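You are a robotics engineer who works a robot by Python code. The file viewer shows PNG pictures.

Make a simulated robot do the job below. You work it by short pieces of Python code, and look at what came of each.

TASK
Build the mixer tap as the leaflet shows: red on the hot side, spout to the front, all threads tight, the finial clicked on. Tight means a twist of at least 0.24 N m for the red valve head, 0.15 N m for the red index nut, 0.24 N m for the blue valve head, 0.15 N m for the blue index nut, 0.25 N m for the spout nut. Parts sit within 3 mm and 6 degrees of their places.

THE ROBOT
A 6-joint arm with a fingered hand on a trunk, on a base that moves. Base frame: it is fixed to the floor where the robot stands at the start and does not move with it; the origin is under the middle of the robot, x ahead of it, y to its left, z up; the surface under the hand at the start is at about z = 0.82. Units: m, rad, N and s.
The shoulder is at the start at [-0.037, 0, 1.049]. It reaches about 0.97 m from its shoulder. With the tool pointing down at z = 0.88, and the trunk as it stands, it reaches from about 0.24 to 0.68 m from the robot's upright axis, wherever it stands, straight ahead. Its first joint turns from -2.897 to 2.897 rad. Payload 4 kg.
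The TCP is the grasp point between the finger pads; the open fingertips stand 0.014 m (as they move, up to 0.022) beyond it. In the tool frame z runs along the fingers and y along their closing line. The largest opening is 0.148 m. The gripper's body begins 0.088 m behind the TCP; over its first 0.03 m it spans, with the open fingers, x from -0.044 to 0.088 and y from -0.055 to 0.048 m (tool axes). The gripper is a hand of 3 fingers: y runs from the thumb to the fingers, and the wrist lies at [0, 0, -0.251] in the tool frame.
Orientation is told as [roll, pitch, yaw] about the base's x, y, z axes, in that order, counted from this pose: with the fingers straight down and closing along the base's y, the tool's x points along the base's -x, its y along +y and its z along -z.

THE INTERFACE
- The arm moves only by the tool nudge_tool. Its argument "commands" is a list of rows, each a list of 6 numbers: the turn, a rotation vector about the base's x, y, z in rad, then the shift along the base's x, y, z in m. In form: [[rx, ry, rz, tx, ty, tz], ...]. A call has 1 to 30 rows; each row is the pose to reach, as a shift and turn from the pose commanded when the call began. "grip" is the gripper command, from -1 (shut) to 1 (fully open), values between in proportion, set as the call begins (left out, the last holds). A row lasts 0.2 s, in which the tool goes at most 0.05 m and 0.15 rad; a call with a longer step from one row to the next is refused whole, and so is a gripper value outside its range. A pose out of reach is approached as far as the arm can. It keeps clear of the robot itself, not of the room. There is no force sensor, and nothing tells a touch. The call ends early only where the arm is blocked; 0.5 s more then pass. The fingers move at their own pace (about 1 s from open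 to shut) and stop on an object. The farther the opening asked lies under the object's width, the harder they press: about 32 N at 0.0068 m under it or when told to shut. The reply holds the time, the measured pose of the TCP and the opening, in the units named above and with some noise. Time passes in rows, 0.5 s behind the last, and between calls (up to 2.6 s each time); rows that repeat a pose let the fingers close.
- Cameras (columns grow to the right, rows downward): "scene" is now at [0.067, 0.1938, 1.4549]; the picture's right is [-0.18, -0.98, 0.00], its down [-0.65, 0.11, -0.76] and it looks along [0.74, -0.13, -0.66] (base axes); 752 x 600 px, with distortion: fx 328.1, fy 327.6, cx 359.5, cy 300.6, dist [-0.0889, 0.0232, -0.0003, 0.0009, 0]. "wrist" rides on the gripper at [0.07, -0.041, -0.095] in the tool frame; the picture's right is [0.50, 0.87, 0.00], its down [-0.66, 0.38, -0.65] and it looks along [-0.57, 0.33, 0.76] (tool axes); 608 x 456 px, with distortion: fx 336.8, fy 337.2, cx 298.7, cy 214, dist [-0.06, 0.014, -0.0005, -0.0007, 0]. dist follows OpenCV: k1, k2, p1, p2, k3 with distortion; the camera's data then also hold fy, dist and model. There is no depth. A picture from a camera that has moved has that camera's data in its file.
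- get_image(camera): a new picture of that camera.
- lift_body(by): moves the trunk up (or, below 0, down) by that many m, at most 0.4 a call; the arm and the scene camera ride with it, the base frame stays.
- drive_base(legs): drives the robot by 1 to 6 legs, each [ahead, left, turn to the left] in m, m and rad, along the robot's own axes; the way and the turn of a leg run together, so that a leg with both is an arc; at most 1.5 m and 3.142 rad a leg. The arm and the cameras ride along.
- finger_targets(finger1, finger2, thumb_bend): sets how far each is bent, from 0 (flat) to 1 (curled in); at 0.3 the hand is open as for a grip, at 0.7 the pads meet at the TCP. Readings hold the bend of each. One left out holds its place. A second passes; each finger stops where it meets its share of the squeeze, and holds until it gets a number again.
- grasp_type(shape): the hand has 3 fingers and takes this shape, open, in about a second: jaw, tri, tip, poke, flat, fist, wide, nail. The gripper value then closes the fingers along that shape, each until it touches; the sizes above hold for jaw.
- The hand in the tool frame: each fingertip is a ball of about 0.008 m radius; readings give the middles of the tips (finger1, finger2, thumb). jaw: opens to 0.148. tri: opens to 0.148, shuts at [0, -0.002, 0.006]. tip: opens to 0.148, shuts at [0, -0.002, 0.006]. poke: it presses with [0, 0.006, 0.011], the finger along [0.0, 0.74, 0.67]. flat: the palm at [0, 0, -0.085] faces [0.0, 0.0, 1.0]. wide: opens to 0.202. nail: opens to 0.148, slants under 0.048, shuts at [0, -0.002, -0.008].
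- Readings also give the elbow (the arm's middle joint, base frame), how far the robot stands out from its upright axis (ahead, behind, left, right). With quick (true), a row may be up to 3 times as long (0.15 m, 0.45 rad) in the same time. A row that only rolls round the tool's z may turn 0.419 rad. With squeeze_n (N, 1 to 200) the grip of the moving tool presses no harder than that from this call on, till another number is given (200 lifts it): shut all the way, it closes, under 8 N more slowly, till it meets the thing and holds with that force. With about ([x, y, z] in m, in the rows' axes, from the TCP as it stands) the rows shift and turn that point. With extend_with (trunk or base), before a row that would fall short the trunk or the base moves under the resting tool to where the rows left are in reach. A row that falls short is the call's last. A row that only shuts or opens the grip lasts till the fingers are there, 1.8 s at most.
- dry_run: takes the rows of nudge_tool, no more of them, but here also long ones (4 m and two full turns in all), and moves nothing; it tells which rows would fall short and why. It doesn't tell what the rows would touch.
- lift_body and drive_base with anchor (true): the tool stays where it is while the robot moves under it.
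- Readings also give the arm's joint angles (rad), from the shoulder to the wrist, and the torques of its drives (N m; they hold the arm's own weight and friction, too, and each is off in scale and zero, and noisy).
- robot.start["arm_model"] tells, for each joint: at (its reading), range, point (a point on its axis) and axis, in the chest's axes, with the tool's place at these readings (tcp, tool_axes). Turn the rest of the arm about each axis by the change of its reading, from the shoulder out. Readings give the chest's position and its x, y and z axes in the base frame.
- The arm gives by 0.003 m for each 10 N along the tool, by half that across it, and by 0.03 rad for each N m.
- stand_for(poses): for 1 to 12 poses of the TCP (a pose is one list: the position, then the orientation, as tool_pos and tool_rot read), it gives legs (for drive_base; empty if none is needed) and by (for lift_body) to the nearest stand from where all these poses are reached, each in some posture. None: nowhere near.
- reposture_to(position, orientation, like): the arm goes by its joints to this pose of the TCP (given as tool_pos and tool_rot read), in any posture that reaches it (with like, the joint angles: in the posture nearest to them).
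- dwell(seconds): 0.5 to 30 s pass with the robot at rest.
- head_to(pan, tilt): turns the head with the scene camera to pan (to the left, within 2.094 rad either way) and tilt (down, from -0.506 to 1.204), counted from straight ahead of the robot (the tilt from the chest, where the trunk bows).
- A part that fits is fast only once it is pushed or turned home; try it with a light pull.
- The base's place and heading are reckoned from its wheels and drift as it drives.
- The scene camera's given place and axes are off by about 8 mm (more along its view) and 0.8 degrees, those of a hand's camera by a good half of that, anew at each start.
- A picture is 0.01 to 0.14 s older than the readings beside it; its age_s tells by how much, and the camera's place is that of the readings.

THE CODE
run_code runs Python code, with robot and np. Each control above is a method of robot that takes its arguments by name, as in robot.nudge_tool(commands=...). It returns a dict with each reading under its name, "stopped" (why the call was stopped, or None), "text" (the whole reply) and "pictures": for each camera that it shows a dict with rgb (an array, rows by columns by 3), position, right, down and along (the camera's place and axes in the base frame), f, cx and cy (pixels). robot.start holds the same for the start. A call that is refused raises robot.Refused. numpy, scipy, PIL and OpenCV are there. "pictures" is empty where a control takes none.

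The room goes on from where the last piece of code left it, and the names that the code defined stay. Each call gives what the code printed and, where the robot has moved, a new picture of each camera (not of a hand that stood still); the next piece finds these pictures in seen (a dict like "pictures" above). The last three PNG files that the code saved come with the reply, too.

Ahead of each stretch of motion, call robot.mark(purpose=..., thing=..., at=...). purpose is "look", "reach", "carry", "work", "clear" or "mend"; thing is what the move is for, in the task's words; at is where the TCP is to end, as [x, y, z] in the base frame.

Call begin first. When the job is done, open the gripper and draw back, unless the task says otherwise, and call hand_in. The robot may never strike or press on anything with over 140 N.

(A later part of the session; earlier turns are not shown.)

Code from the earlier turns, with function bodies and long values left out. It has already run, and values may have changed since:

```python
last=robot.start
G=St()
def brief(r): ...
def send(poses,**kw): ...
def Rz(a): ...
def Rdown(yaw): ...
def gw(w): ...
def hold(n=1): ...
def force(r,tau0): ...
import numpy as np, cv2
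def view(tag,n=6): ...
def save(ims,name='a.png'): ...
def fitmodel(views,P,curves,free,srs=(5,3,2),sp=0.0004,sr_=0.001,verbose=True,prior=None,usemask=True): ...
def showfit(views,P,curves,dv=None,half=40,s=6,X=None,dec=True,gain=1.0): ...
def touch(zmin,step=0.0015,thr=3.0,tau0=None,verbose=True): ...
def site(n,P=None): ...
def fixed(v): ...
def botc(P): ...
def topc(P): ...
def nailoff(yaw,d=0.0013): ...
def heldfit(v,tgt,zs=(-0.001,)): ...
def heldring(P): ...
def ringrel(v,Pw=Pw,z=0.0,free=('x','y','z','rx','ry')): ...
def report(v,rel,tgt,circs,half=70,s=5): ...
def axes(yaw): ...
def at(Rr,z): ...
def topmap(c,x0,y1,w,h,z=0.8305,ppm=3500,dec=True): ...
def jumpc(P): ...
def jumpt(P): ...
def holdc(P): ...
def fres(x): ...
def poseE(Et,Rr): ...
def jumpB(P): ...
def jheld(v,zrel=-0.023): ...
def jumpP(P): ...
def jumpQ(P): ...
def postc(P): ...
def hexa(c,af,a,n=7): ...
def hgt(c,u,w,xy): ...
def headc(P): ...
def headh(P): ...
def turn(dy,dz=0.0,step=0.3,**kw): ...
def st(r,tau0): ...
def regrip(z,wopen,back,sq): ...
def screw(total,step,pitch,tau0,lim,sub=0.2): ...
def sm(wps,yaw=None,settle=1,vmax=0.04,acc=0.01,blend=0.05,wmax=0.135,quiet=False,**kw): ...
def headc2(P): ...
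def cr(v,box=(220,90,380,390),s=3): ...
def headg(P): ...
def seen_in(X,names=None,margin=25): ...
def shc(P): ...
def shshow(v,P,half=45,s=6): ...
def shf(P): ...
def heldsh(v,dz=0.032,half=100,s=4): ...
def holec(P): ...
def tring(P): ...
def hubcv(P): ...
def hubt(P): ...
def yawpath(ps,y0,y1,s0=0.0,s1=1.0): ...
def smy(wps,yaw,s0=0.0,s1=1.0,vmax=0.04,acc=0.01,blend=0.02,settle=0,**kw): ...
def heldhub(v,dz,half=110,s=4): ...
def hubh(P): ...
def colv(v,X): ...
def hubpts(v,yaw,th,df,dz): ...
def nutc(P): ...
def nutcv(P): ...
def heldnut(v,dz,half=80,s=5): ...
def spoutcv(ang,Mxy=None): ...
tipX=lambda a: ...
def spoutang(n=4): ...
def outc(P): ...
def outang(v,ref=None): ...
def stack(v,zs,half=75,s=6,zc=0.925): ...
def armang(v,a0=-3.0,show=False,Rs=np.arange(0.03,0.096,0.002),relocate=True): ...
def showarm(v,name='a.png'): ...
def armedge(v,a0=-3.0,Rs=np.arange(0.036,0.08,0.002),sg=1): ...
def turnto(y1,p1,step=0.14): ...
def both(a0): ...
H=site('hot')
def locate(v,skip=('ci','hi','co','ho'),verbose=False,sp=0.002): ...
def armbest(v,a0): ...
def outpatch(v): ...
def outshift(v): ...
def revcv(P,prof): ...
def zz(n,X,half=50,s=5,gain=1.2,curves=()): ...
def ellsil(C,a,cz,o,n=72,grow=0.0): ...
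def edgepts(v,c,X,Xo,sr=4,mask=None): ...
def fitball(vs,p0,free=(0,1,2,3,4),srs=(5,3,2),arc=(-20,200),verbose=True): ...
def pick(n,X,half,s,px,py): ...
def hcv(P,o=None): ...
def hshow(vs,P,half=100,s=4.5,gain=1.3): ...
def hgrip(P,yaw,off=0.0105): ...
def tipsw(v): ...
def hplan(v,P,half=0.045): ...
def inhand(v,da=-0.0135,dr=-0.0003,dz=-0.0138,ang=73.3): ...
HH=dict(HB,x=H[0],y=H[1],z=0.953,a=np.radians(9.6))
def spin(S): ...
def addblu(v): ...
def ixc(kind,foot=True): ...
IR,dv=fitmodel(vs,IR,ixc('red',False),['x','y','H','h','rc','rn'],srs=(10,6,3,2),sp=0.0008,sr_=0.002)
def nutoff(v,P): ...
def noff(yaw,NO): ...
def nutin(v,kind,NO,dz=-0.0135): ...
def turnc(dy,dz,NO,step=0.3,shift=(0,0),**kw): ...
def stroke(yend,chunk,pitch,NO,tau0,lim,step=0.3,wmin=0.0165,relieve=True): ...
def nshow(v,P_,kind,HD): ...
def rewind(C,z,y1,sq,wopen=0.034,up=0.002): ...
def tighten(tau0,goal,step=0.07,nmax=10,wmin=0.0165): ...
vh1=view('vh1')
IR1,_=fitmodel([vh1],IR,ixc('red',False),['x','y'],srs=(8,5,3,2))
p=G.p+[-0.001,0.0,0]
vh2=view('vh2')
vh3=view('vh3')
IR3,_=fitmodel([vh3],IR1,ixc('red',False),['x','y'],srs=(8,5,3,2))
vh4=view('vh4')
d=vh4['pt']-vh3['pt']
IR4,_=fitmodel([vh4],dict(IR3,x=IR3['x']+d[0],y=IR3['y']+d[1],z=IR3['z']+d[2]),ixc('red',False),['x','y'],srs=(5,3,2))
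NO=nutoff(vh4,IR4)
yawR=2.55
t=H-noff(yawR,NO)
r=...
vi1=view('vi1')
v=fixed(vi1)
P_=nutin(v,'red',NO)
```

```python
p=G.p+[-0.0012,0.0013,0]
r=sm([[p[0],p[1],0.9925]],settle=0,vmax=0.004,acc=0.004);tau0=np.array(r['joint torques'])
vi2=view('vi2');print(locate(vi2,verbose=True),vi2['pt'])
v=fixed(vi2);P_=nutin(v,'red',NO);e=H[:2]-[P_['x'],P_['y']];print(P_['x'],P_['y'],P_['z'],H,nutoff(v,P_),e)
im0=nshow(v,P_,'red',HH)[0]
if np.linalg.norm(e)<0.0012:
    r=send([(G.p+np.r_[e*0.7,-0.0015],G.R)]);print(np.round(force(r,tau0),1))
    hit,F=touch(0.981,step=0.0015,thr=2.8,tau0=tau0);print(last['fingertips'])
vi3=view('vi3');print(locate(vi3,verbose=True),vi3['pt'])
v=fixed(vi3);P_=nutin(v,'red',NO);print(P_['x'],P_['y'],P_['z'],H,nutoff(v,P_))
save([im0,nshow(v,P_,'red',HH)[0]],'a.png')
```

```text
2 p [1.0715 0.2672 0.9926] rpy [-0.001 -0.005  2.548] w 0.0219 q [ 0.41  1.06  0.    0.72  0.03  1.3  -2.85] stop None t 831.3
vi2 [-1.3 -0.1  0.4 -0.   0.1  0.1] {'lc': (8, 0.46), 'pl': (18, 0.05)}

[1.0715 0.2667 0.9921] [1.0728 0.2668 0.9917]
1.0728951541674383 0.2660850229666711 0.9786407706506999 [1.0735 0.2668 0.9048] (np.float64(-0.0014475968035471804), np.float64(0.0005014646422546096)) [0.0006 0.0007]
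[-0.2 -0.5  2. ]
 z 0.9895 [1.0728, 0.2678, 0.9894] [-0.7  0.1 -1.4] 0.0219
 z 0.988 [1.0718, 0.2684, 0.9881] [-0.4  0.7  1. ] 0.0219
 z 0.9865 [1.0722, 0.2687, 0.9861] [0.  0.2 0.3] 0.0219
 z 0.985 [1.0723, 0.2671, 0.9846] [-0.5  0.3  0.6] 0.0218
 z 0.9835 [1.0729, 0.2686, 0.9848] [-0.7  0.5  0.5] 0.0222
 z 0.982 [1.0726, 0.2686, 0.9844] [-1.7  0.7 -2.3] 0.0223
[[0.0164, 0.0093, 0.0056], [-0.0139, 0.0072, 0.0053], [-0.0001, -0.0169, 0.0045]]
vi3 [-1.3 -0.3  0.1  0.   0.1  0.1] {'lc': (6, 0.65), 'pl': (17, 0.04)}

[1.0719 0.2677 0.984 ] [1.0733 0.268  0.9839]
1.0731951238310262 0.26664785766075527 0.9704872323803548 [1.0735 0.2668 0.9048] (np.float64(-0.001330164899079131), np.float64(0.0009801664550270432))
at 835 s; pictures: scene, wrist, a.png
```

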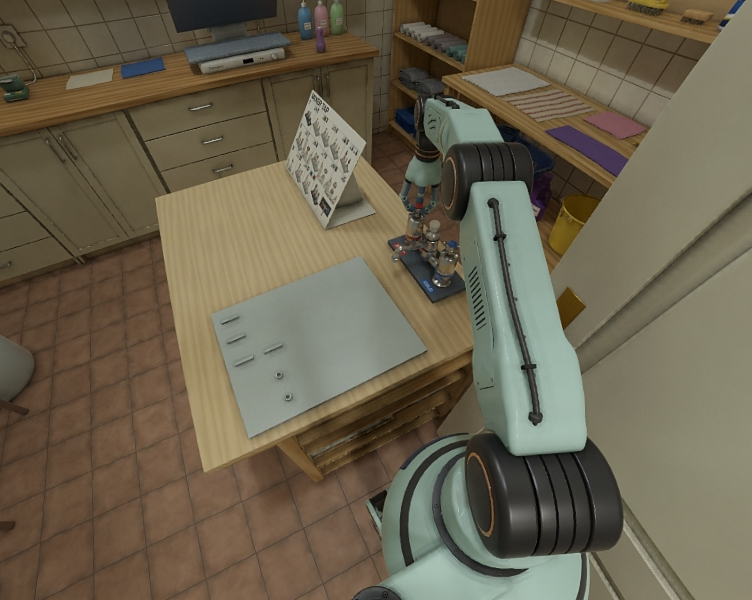

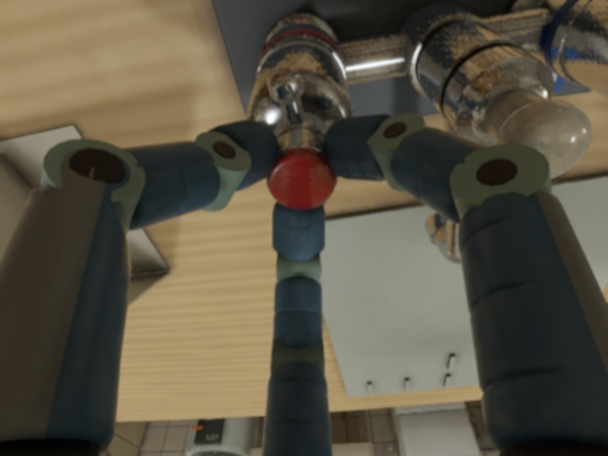

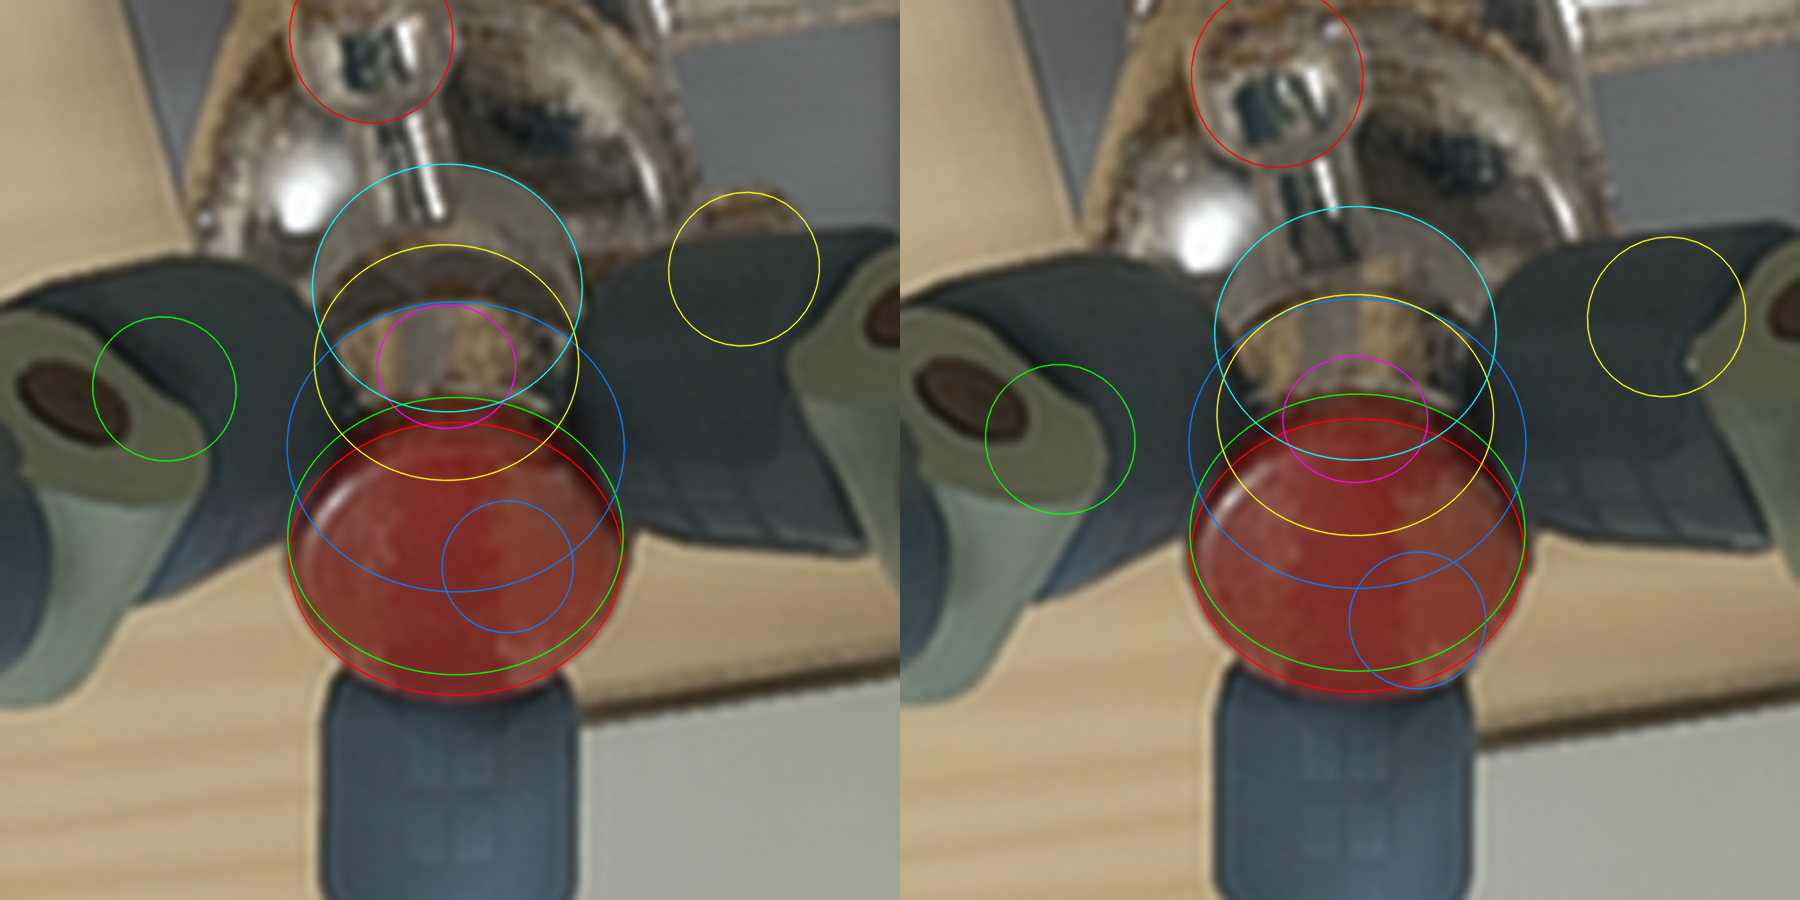

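```python
robot.mark(purpose='work',thing='red index nut',at=[H[0],H[1],0.980])
tau0[6]=-0.04;NO=(-0.0012,0.0009)
s=stroke(-3.22,1.45,0.001,NO,tau0,0.12,0.37,wmin=0.018);print(s,last['fingertips'])
vi4=view('vi4');print(locate(vi4,verbose=True),vi4['pt'])
v=fixed(vi4);P_=nutin(v,'red',NO);print(P_['x'],P_['y'],P_['z'],H,nutoff(v,P_),G.p+noff(G.yaw,NO))
save(nshow(v,P_,'red',HH),'a.png')
```

```text
yaw 1.10 err -0.002 zc 0.9818 p [1.0741 0.2673 0.9827] F [-1.6 -0.5 -2.2] t7 0.06 w 0.0227 q7 -1.40
yaw -0.35 err 0.000 zc 0.9815 p [1.0756 0.2655 0.9834] F [-0.4 -0.2 -2.4] t7 0.04 w 0.0229 q7 0.04
yaw -1.80 err 0.000 zc 0.9813 p [1.0724 0.2651 0.9832] F [-0.5  0.  -2.9] t7 0.08 w 0.0230 q7 1.50
yaw -3.22 err -0.007 zc 0.9811 p [1.0728 0.2673 0.9816] F [-3.1 -0.9 -2.4] t7 -0.01 w 0.0229 q7 2.93
end [[0.0163, 0.008, 0.0053], [-0.0125, 0.0087, 0.0055], [0.0, -0.0161, 0.0036]]
vi4 [-1.8 -0.4  0.4  0.1  0.2  0.1] {'lh': (5, 0.38), 'pl': (26, 0.07)}

[1.0706 0.2673 0.9823] [1.0724 0.2677 0.9819]
1.0725372227453418 0.2664069077938219 0.9687877451317987 [1.0735 0.2668 0.9048] (np.float64(-0.0013267566846176205), np.float64(0.0016742279822583792)) [1.0725 0.2677 0.9811]
at 840 s; pictures: scene, wrist, a.png
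```

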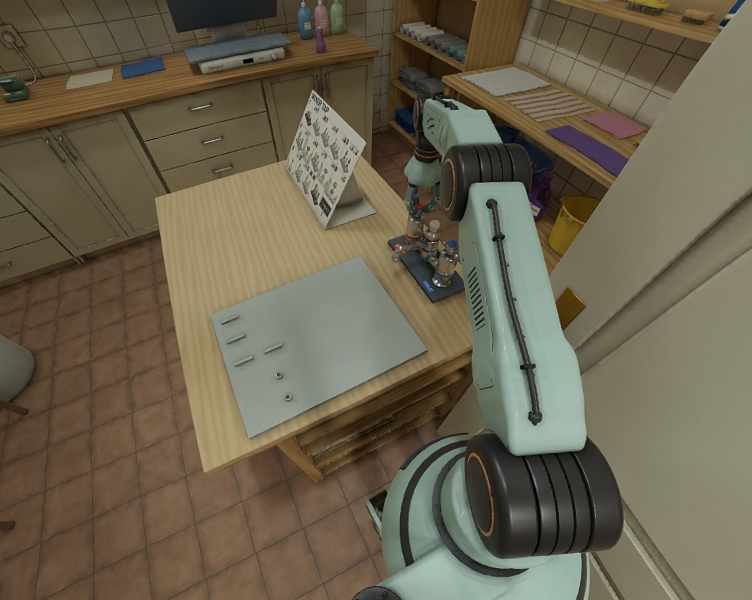

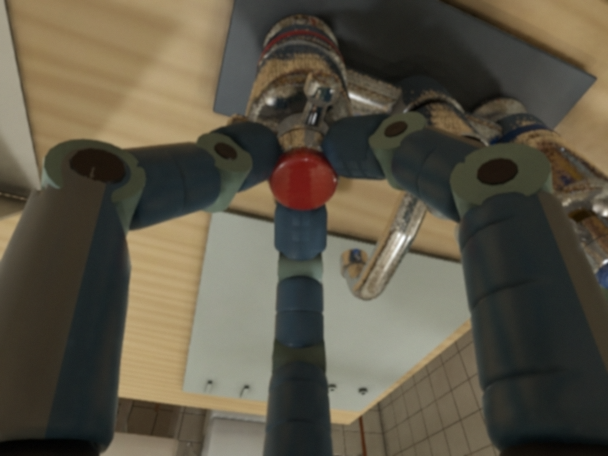

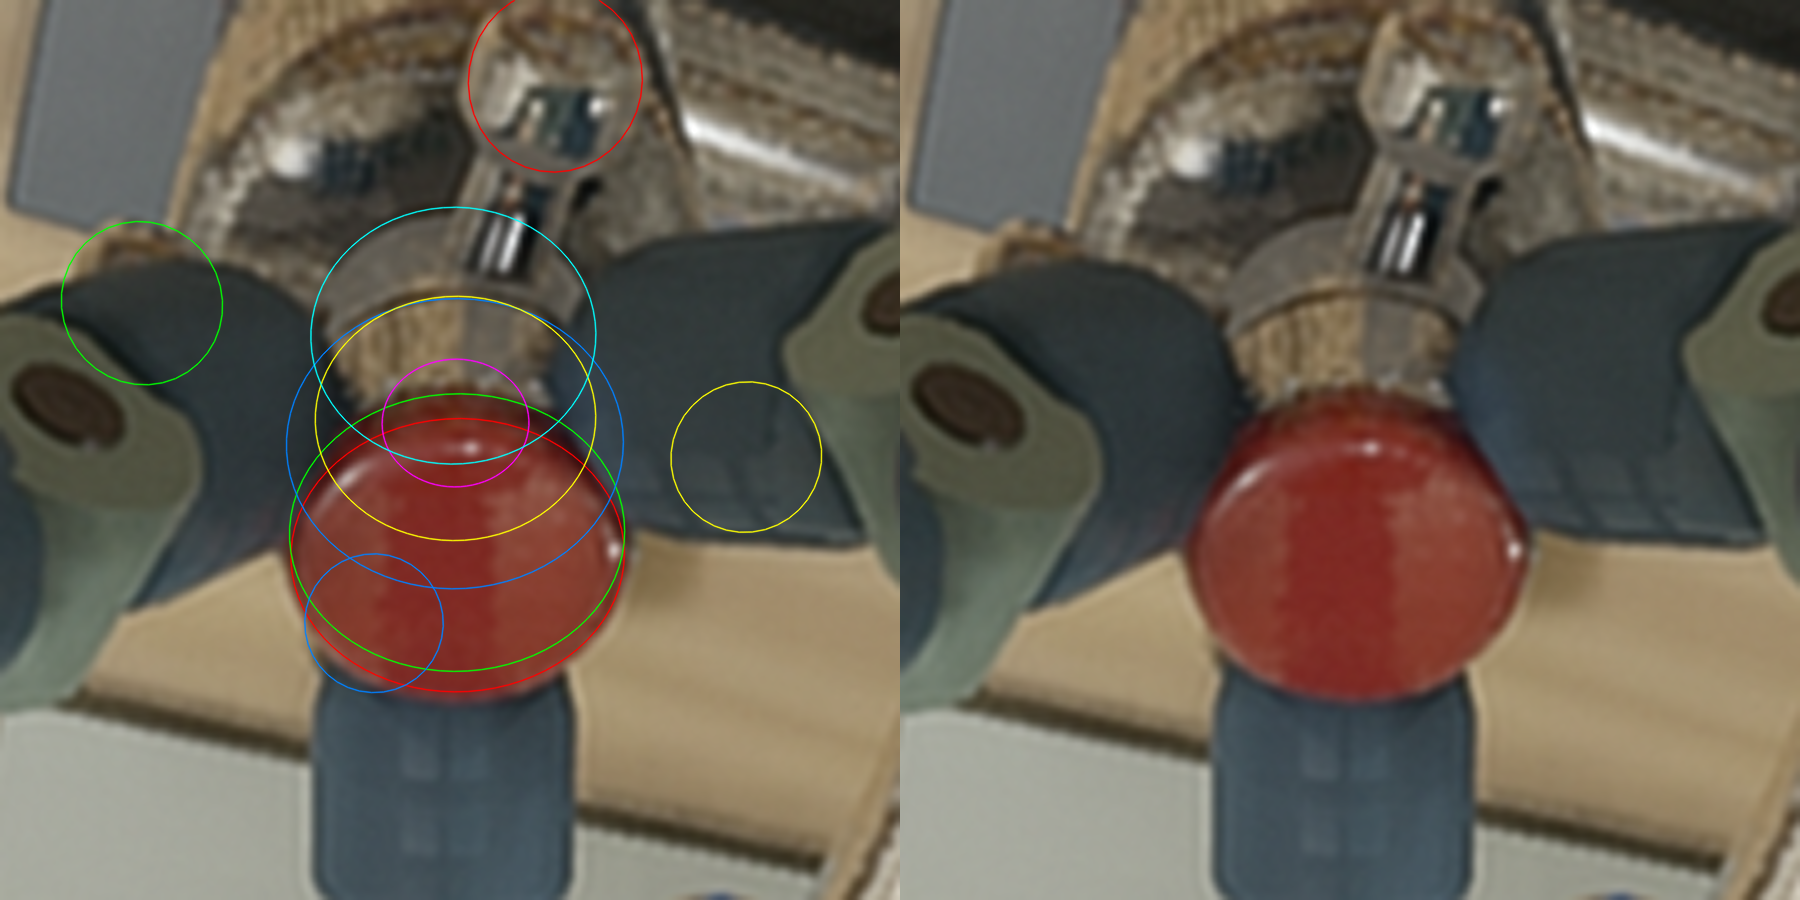

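```python
CH=np.array([1.0728,0.2675])
tau0=rewind(CH,0.9834,2.55,16)
s=stroke(-3.22,1.95,0.001,(0,0),tau0,0.13,0.4,wmin=0.018,relieve=False);print(s,last['fingertips'])
vi5=view('vi5');print(locate(vi5,verbose=True),vi5['pt'])
v=fixed(vi5);P_=nutin(v,'red',(0,0));print(P_['x'],P_['y'],P_['z'],H,nutoff(v,P_),G.p)
im0=nshow(v,P_,'red',HH)[0]
if s=='end':
    tau0=rewind(CH,0.9826,2.55,16)
    s=stroke(-3.22,1.95,0.001,(0,0),tau0,0.13,0.4,wmin=0.018,relieve=False);print(s,last['fingertips'])
vi6=view('vi6');print(locate(vi6,verbose=True),vi6['pt'])
v=fixed(vi6);P_=nutin(v,'red',(0,0));print(P_['x'],P_['y'],P_['z'],H,nutoff(v,P_),G.p)
save([im0,nshow(v,P_,'red',HH)[0]],'a.png')
```

```text
shut p [1.0729 0.2682 0.9817] rpy [0.004 0.003 2.549] w 0.0195 q [ 0.41  1.08  0.    0.7   0.03  1.3  -2.85] stop None t 845.8 [[0.0153, 0.0106, 0.0064], [-0.0138, 0.0088, 0.0058], [-0.0002, -0.0164, 0.0063]] [-1.2  0.2  0.7]
yaw 0.60 err -0.002 zc 0.9831 p [1.0742 0.2681 0.9825] F [-0.8 -0.1  2.4] t7 -0.03 w 0.0179 q7 -0.90
check [[0.0153, 0.0086, 0.005], [-0.0138, 0.0088, 0.0058], [-0.0002, -0.0164, 0.0063]]
vi5 [-0.6  0.5 -0.7  0.1  0.2 -0.3] {'lh': (20, 0.1), 'pl': (21, 0.05)}

[1.0742 0.2684 0.9822] [1.0748 0.2678 0.9829]
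1.0736745730815562 0.2673872394550523 0.9686634686169594 [1.0735 0.2668 0.9048] (np.float64(-0.0011198261150499763), np.float64(9.144253158302902e-05)) [1.0728 0.2675 0.9831]
vi6 [-0.6  0.5 -0.7  0.1  0.2 -0.3] {'lh': (20, 0.1), 'pl': (21, 0.03)}

[1.0742 0.2683 0.9822] [1.0748 0.2678 0.9829]
1.0736728508760953 0.26737706727721305 0.9686591745732903 [1.0735 0.2668 0.9048] (np.float64(-0.0011218257788223466), np.float64(9.149591626093707e-05)) [1.0728 0.2675 0.9831]
at 847 s; pictures: scene, wrist, a.png
```

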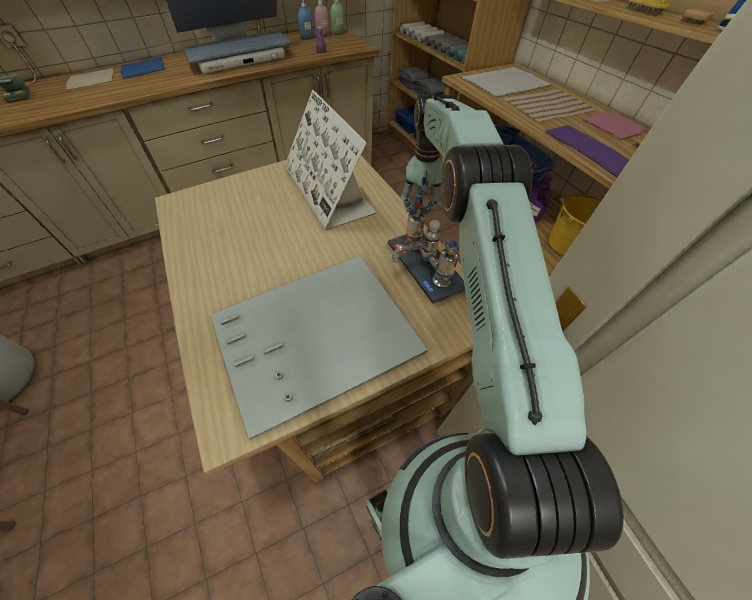

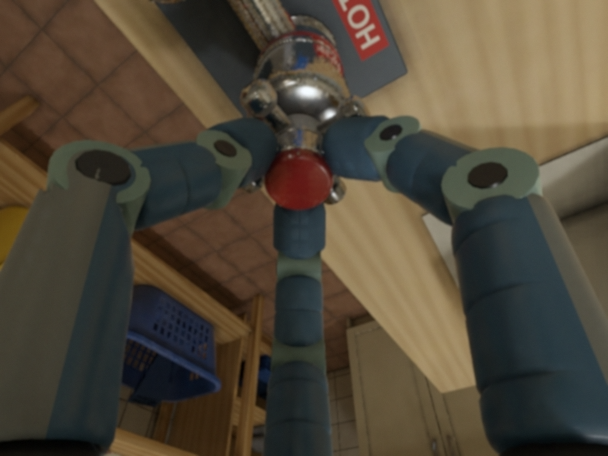

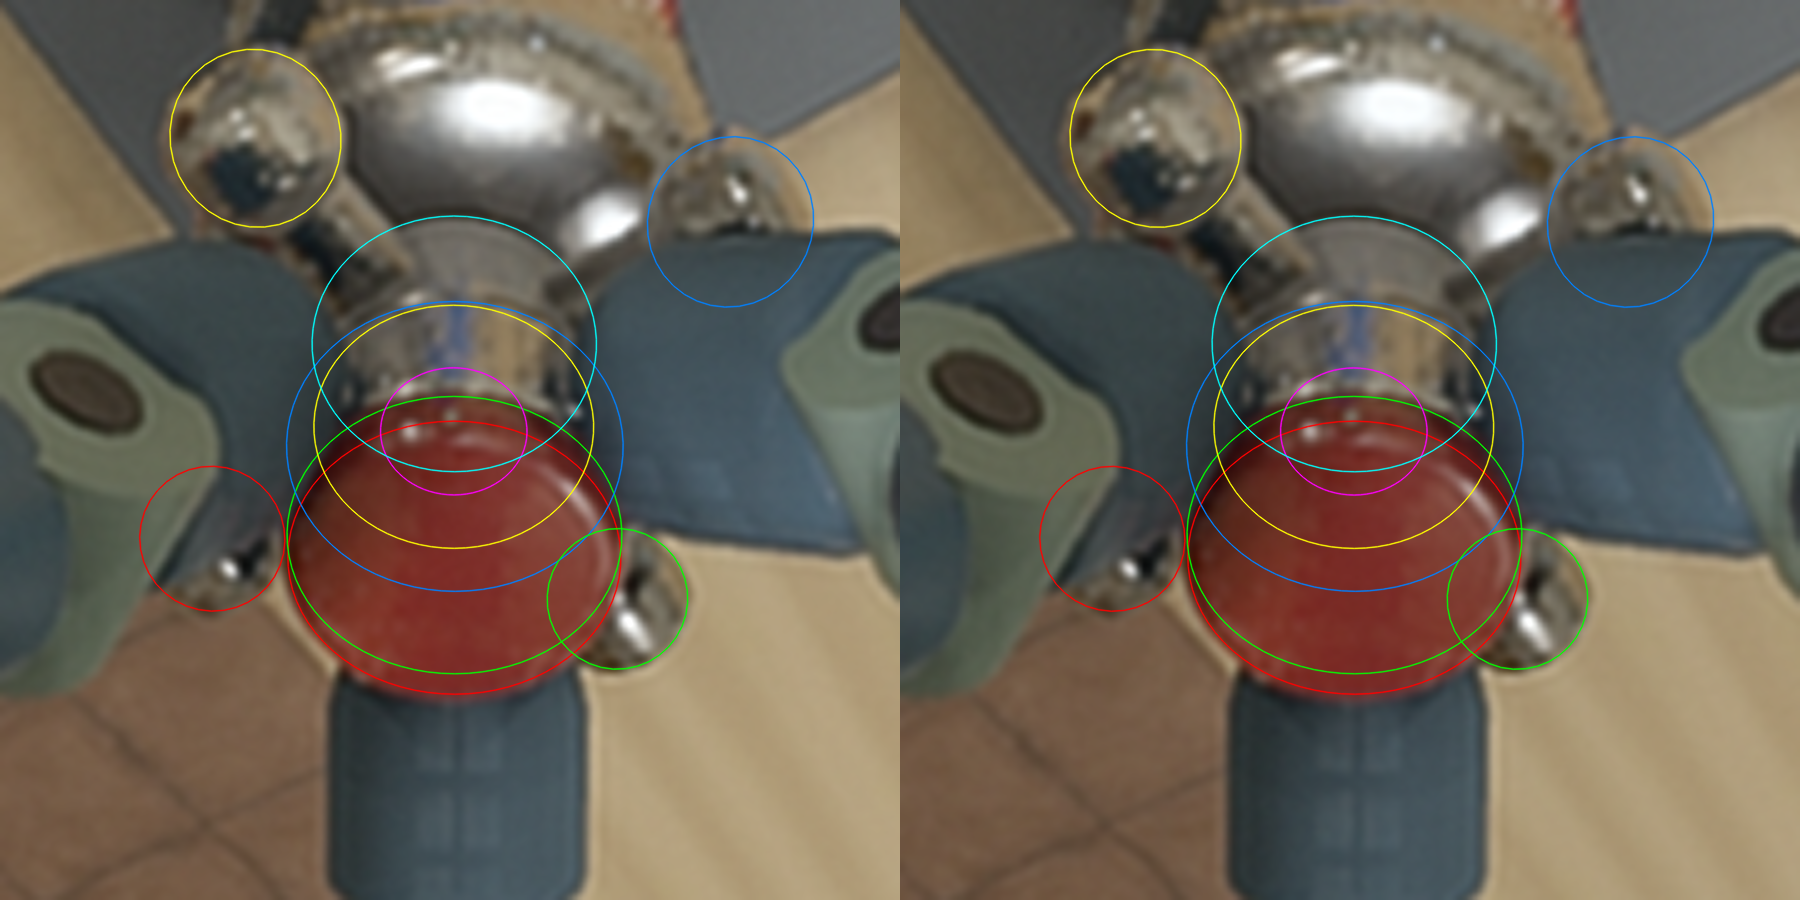

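```python
s=stroke(-3.22,1.95,0.0012,(0,0),tau0,0.13,0.4,wmin=0.016,relieve=False);print(s,last['fingertips'])
vi5=view('vi5');print(locate(vi5,verbose=True),vi5['pt'])
v=fixed(vi5);P_=nutin(v,'red',(0,0));print(P_['x'],P_['y'],P_['z'],H,nutoff(v,P_),G.p)
im0=nshow(v,P_,'red',HH)[0]
if s=='end':
    tau0=rewind(CH,0.9826,2.55,16)
    s=stroke(-3.22,1.95,0.0012,(0,0),tau0,0.13,0.4,wmin=0.016,relieve=False);print(s,last['fingertips'])
vi6=view('vi6');print(locate(vi6,verbose=True),vi6['pt'])
v=fixed(vi6);P_=nutin(v,'red',(0,0));print(P_['x'],P_['y'],P_['z'],H,nutoff(v,P_),G.p)
save([im0,nshow(v,P_,'red',HH)[0]],'a.png')
```

```text
yaw -1.35 err -0.004 zc 0.9827 p [1.0751 0.2662 0.9816] F [-2.7  1.5  2.3] t7 0.02 w 0.0181 q7 1.05
yaw -3.22 err 0.002 zc 0.9824 p [1.0735 0.2663 0.9832] F [ 0.5  3.3 -0. ] t7 0.00 w 0.0181 q7 2.92
end [[0.015, 0.0088, 0.0062], [-0.0142, 0.0089, 0.0053], [-0.0002, -0.0164, 0.0063]]
vi5 [-1.6 -0.9 -0.2  0.1  0.2 -0.1] {'lh': (7, 0.98), 'pl': (26, 0.08)}

[1.0722 0.2659 0.9818] [1.0738 0.2668 0.982 ]
1.0727914254540203 0.2661987369166658 0.9682789301151418 [1.0735 0.2668 0.9048] (np.float64(-0.0006316527813677421), np.float64(-3.773011231864292e-07)) [1.0728 0.2675 0.9824]
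shut p [1.0736 0.266  0.9828] rpy [-0.005 -0.002  2.551] w 0.0194 q [ 0.42  1.07  0.    0.74  0.03  1.27 -2.86] stop None t 857.0 [[0.0147, 0.008, 0.0063], [-0.015, 0.0077, 0.0058], [0.0006, -0.0179, 0.0064]] [-3.  -0.7  2.8]
yaw 0.60 err -0.005 zc 0.9822 p [1.0727 0.2684 0.981 ] F [-2.6  2.1  6. ] t7 0.00 w 0.0193 q7 -0.90
yaw -1.35 err 0.005 zc 0.9819 p [1.0728 0.2688 0.9813] F [-0.9 -2.1  5.8] t7 0.00 w 0.0182 q7 1.04
yaw -3.22 err 0.003 zc 0.9815 p [1.0755 0.2665 0.9807] F [-3.4 -1.8  6.1] t7 0.00 w 0.0184 q7 2.92
end [[0.0138, 0.0082, 0.0065], [-0.0144, 0.0093, 0.0055], [0.0005, -0.0177, 0.0054]]
vi6 [-2.  -0.5  0.2  0.3  0.3  0.5] {'lh': (6, 0.4), 'pl': (25, 0.04)}

[1.0732 0.2665 0.9809] [1.0752 0.267  0.9807]
1.0727735985379847 0.2662174138652369 0.9674335094686289 [1.0735 0.2668 0.9048] (np.float64(0.0005040050061579612), np.float64(4.537230108065169e-05)) [1.0728 0.2675 0.9815]
at 862 s; pictures: scene, wrist, a.png
```

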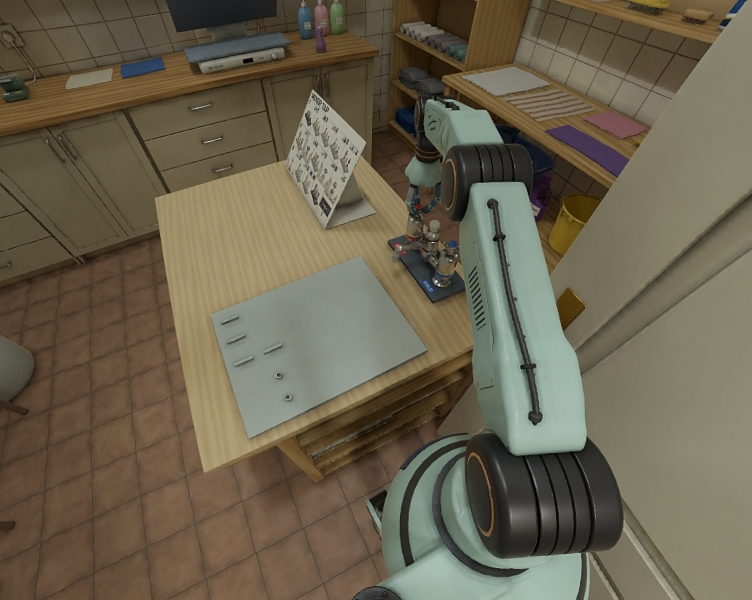

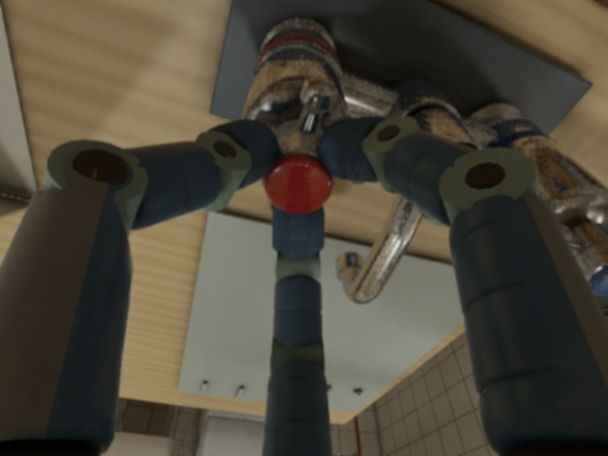

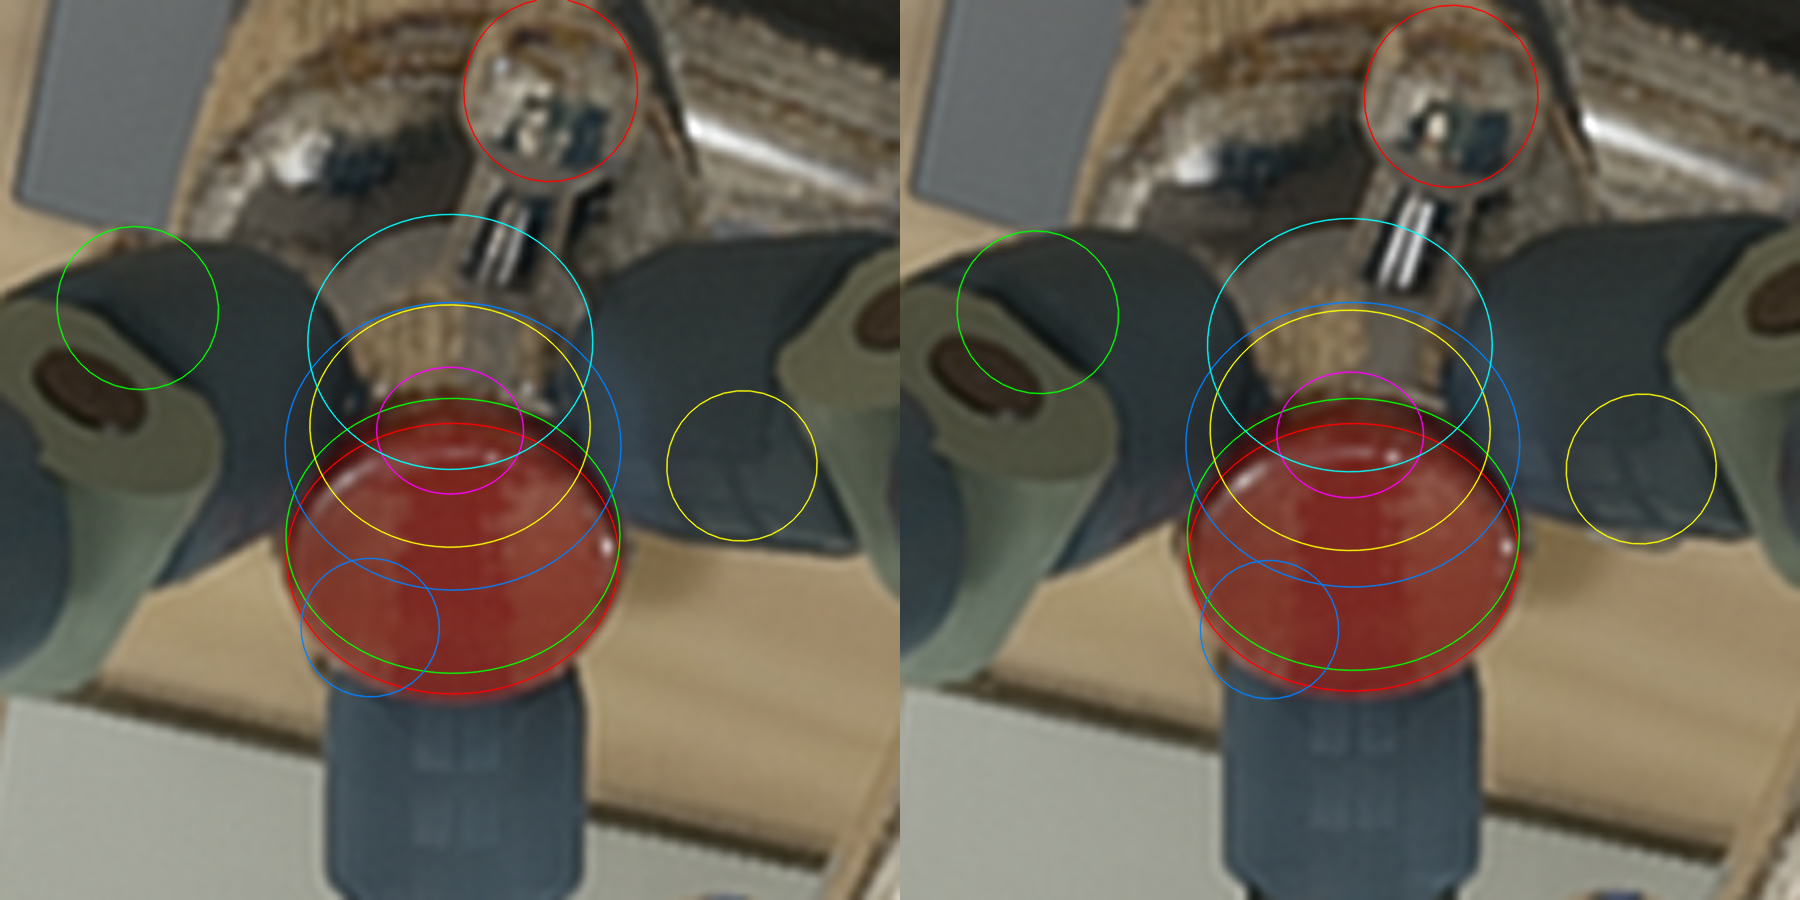

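```python
tau0=rewind(CH,0.9822,1.9,30)
s=stroke(0.0,1.9,0.0012,(0,0),tau0,0.1,0.38,wmin=0.0155);print(s)
if s=='end': s=stroke(-3.1,0.2,0.001,(0,0),tau0,0.09,0.3,wmin=0.0155)
print(s,last['fingertips'])
vi7=view('vi7');print(locate(vi7,verbose=True),vi7['pt'])
v=fixed(vi7);P_=nutin(v,'red',(0,0),0.9672-v['pt'][2]);print(P_['x'],P_['y'],P_['z'],H,nutoff(v,P_),G.p)
save(nshow(v,P_,'red',HH),'a.png')
```

```text
shut p [1.0739 0.2669 0.9819] rpy [0.    0.002 1.898] w 0.0203 q [ 0.41  1.08  0.    0.71  0.03  1.29 -2.2 ] stop None t 869.2 [[0.014, 0.0097, 0.0049], [-0.0131, 0.0075, 0.0049], [0.0007, -0.0165, 0.0049]] [ 1.3 -0.3  5.4]
yaw 0.00 err 0.003 zc 0.9818 p [1.0743 0.2662 0.9807] F [-1.8 -1.4  5.2] t7 0.02 w 0.0203 q7 -0.30
end
yaw -0.20 err 0.006 zc 0.9818 p [1.0744 0.2664 0.9807] F [-2.3 -1.6  4.7] t7 0.04 w 0.0204 q7 -0.11
yaw -0.40 err 0.005 zc 0.9818 p [1.0748 0.2662 0.9807] F [-2.7 -1.6  4.8] t7 0.04 w 0.0203 q7 0.09
yaw -0.60 err 0.002 zc 0.9817 p [1.0755 0.2661 0.9803] F [-2.9 -0.5  5.3] t7 0.14 w 0.0203 q7 0.29
torque [[0.0153, 0.0067, 0.005], [-0.015, 0.0016, 0.0041], [-0.0004, -0.0173, 0.0055]]
vi7 [-0.3 -0.5  0.1 -0.3 -0.1 -0.1] {'lc': (17, 0.11), 'pl': (15, 0.03)}

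[1.0752 0.2659 0.9808] [1.0754 0.2664 0.9807]
1.073706992409542 0.2664091270305554 0.9672 [1.0735 0.2668 0.9048] (np.float64(-0.0015032596257759637), np.float64(0.00040433098407936503)) [1.0734 0.2679 0.9817]
at 873 s; pictures: scene, wrist, a.png
```

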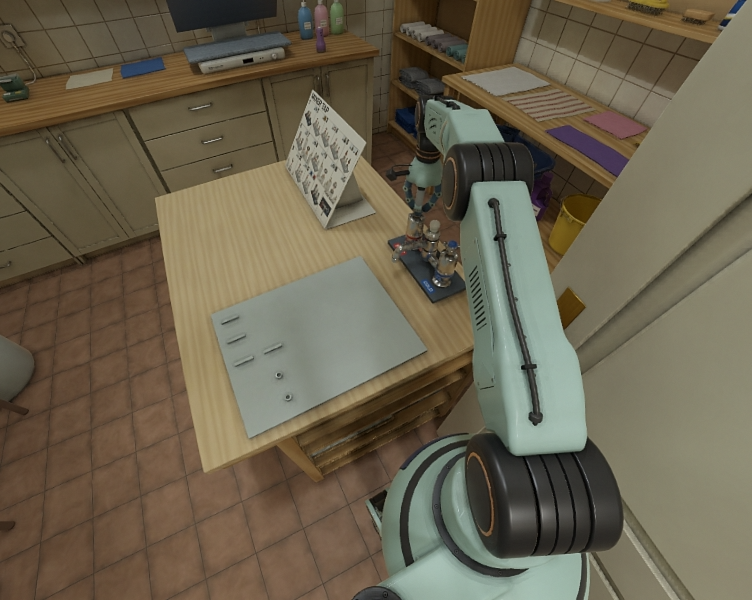

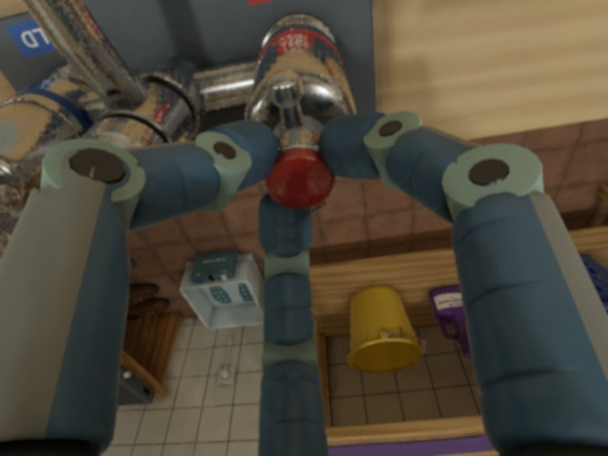

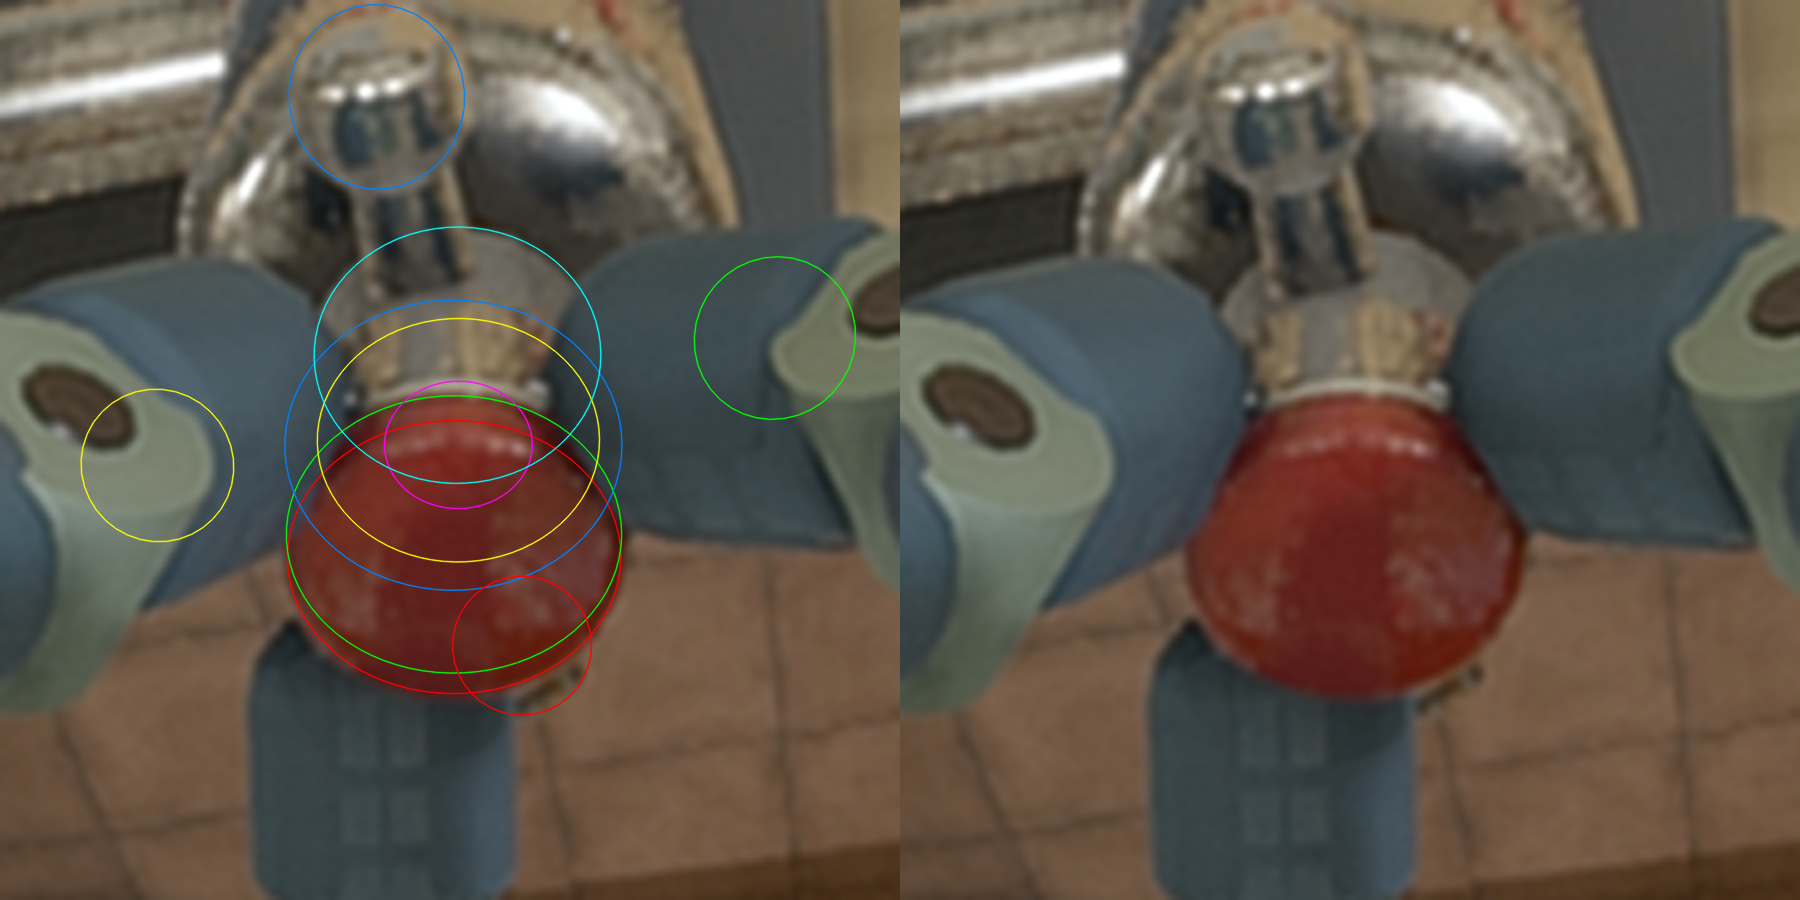

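```python
p=np.array([1.0725,0.2675,0.9820])
r=send([(G.p,G.R),(p,Rdown(G.yaw+0.1)),(p,Rdown(G.yaw+0.2))],grip=gw(0.032));G.yaw+=0.2;print(brief(r))
tau0=np.array(r['joint torques']);tau0[6]=-0.04
vi8=view('vi8');print(locate(vi8),vi8['pt'])
r=send(hold(2),grip=-1,squeeze_n=27);print('shut',brief(r),r['fingertips'],np.round(force(r,tau0),1))
def latdev(r):
    T=np.array(r['fingertips'])[:,:2];a=np.radians([30,150,270]);return np.round(1000*(T[:,1]*np.cos(a)-T[:,0]*np.sin(a)),1)
for k in range(7):
    r=turn(-0.07,0);F=st(r,tau0);ld=latdev(r);print('   ',ld)
    if r['joint torques'][6]-tau0[6]>0.27 or r['width']<0.0155 or np.hypot(*F[:2])>9 or np.ptp(ld)>5.5: break
vi9=view('vi9');print(locate(vi9,verbose=True),vi9['pt'])
v=fixed(vi9);P_=nutin(v,'red',(0,0),0.9672-v['pt'][2]);print(P_['x'],P_['y'],P_['z'],H,nutoff(v,P_),G.p)
save(nshow(v,P_,'red',HH),'a.png')
```

```text
p [1.0731 0.2677 0.9815] rpy [ 0.004 -0.001 -0.397] w 0.0319 q [0.41 1.07 0.   0.72 0.03 1.28 0.1 ] stop None t 875.0
[1.0719 0.2664 0.9823] [1.0737 0.2672 0.9823]
shut p [1.074  0.266  0.9824] rpy [ 0.002 -0.001 -0.397] w 0.0209 q [0.41 1.07 0.   0.72 0.03 1.28 0.1 ] stop None t 876.6 [[0.0146, 0.0095, 0.0052], [-0.0143, 0.0084, 0.0057], [0.0002, -0.0159, 0.0045]] [-0.5 -0.1  5.3]
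yaw -0.47 err 0.004 zc 0.9820 p [1.0741 0.266  0.9824] F [-2.9  1.   6.5] t7 0.12 w 0.0204 q7 0.17
    [ 0.1 -1.3  0.2]
yaw -0.54 err 0.005 zc 0.9820 p [1.0744 0.266  0.9825] F [-4.9  1.6  6.5] t7 0.16 w 0.0199 q7 0.23
    [-1.  -2.9  0.2]
yaw -0.61 err 0.007 zc 0.9820 p [1.0743 0.266  0.9825] F [-4.9  1.7  5.9] t7 0.19 w 0.0198 q7 0.30
    [-1.  -1.7  0.2]
yaw -0.68 err 0.013 zc 0.9820 p [1.0745 0.2658 0.9825] F [-4.3 -0.2  5.8] t7 0.23 w 0.0200 q7 0.37
    [-1.  -1.7  0.2]
yaw -0.75 err 0.011 zc 0.9820 p [1.0709 0.2658 0.9816] F [7.2 6.3 3.4] t7 0.11 w 0.0189 q7 0.44
    [ 0.5 12.5 -0.3]
vi9 [-1.9 -0.6 -0.4 -0.5  0.3 -1. ] {'lc': (11, 0.06), 'lh': (12, 0.1), 'pl': (29, 0.08)}

[1.0681 0.266  0.9815] [1.0701 0.2666 0.9819]
Traceback (most recent call last):
  File "code280", line 12, in <module>
    v=fixed(vi9);P_=nutin(v,'red',(0,0),0.9672-v['pt'][2]);print(P_['x'],P_['y'],P_['z'],H,nutoff(v,P_),G.p)
                    ~~~~~^^^^^^^^^^^^^^^^^^^^^^^^^^^^^^^^^
  File "code262", line 10, in nutin
    P1,_=fitmodel([v],P0,ixc(kind,False),['x','y'],srs=(4,3,2),verbose=False);return P1
         ~~~~~~~~^^^^^^^^^^^^^^^^^^^^^^^^^^^^^^^^^^^^^^^^^^^^^^^^^^^^^^^^^^^^
  File "code44", line 23, in fitmodel
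    s=least_squares(f,x0,x_scale=0.001,max_nfev=20);P.update(zip(free,map(float,s.x[:len(free)])))
  File "code44", line 20, in f
    res=np.concatenate(res);res=np.sign(res)*np.sqrt(np.log1p(res**2))
ValueError: need at least one array to concatenate
at 880 s; pictures: scene, wrist
```

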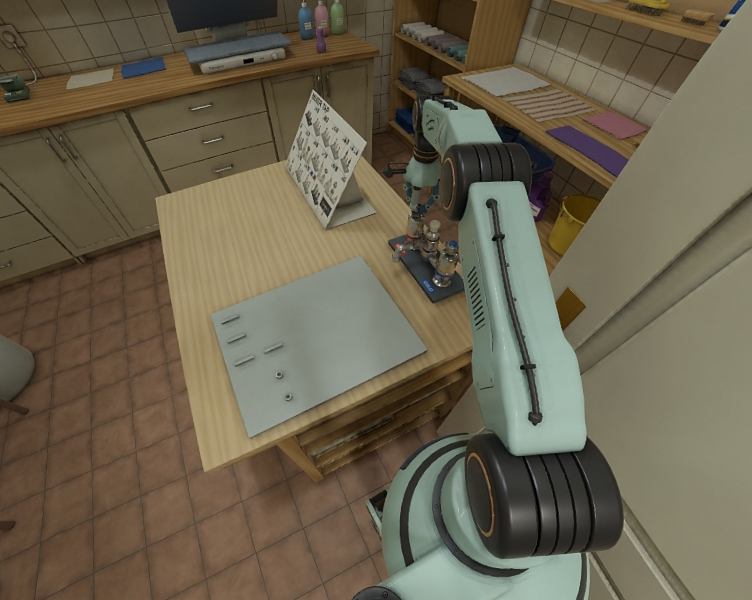

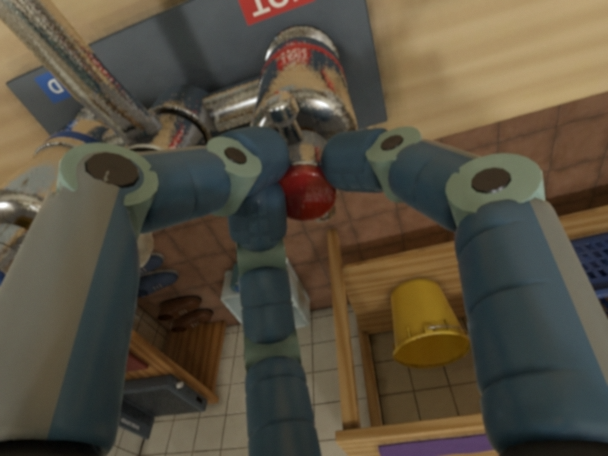

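```python
robot.mark(purpose='mend',thing='red index nut',at=[H[0],H[1],0.980])
r=send([(G.p,G.R)]*2,grip=gw(0.034));print(brief(r),r['fingertips'])
p=np.array([1.0730,0.2677,0.9802])
r=send([(p+[0,0,0.001],Rdown(-0.69)),(p,Rdown(-0.628))]);G.yaw=-0.628;print(brief(r),r['fingertips'])
vj1=view('vj1');print(locate(vj1,verbose=True),vj1['pt'])
v=fixed(vj1);P_=dict(IR,x=H[0],y=H[1],z=0.9672);P_,_=fitmodel([v],P_,ixc('red',False),['x','y'],srs=(6,4,2));print(nutoff(v,P_),G.p)
save(nshow(v,P_,'red',HH),'a.png')
```

```text
p [1.0724 0.2657 0.9804] rpy [-0.001 -0.002 -0.749] w 0.0352 q [0.41 1.07 0.   0.72 0.03 1.29 0.45] stop None t 881.7 [[0.0214, 0.013, 0.0066], [-0.0224, 0.0138, 0.0057], [-0.0008, -0.0249, 0.0062]]
p [1.0732 0.2667 0.9799] rpy [ 0.003 -0.002 -0.625] w 0.0355 q [0.41 1.08 0.   0.72 0.03 1.29 0.32] stop None t 882.5 [[0.0214, 0.013, 0.0066], [-0.0223, 0.0118, 0.0054], [-0.0008, -0.0249, 0.0062]]
vj1 [-0.9 -0.3  0.7 -0.1  0.  -0.3] {'lc': (18, 0.15), 'pl': (17, 0.07)}

[1.0731 0.2663 0.9806] [1.074  0.2666 0.9799]
   vj1  {'far': (26, 0.26), 'near': (25, 0.28)}
x=1073.34(0.05) y=266.26(0.06)
(np.float64(0.0002487918681000492), np.float64(8.960929363619672e-06)) [1.073  0.2677 0.9802]
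at 882 s; pictures: scene, wrist, a.png
```

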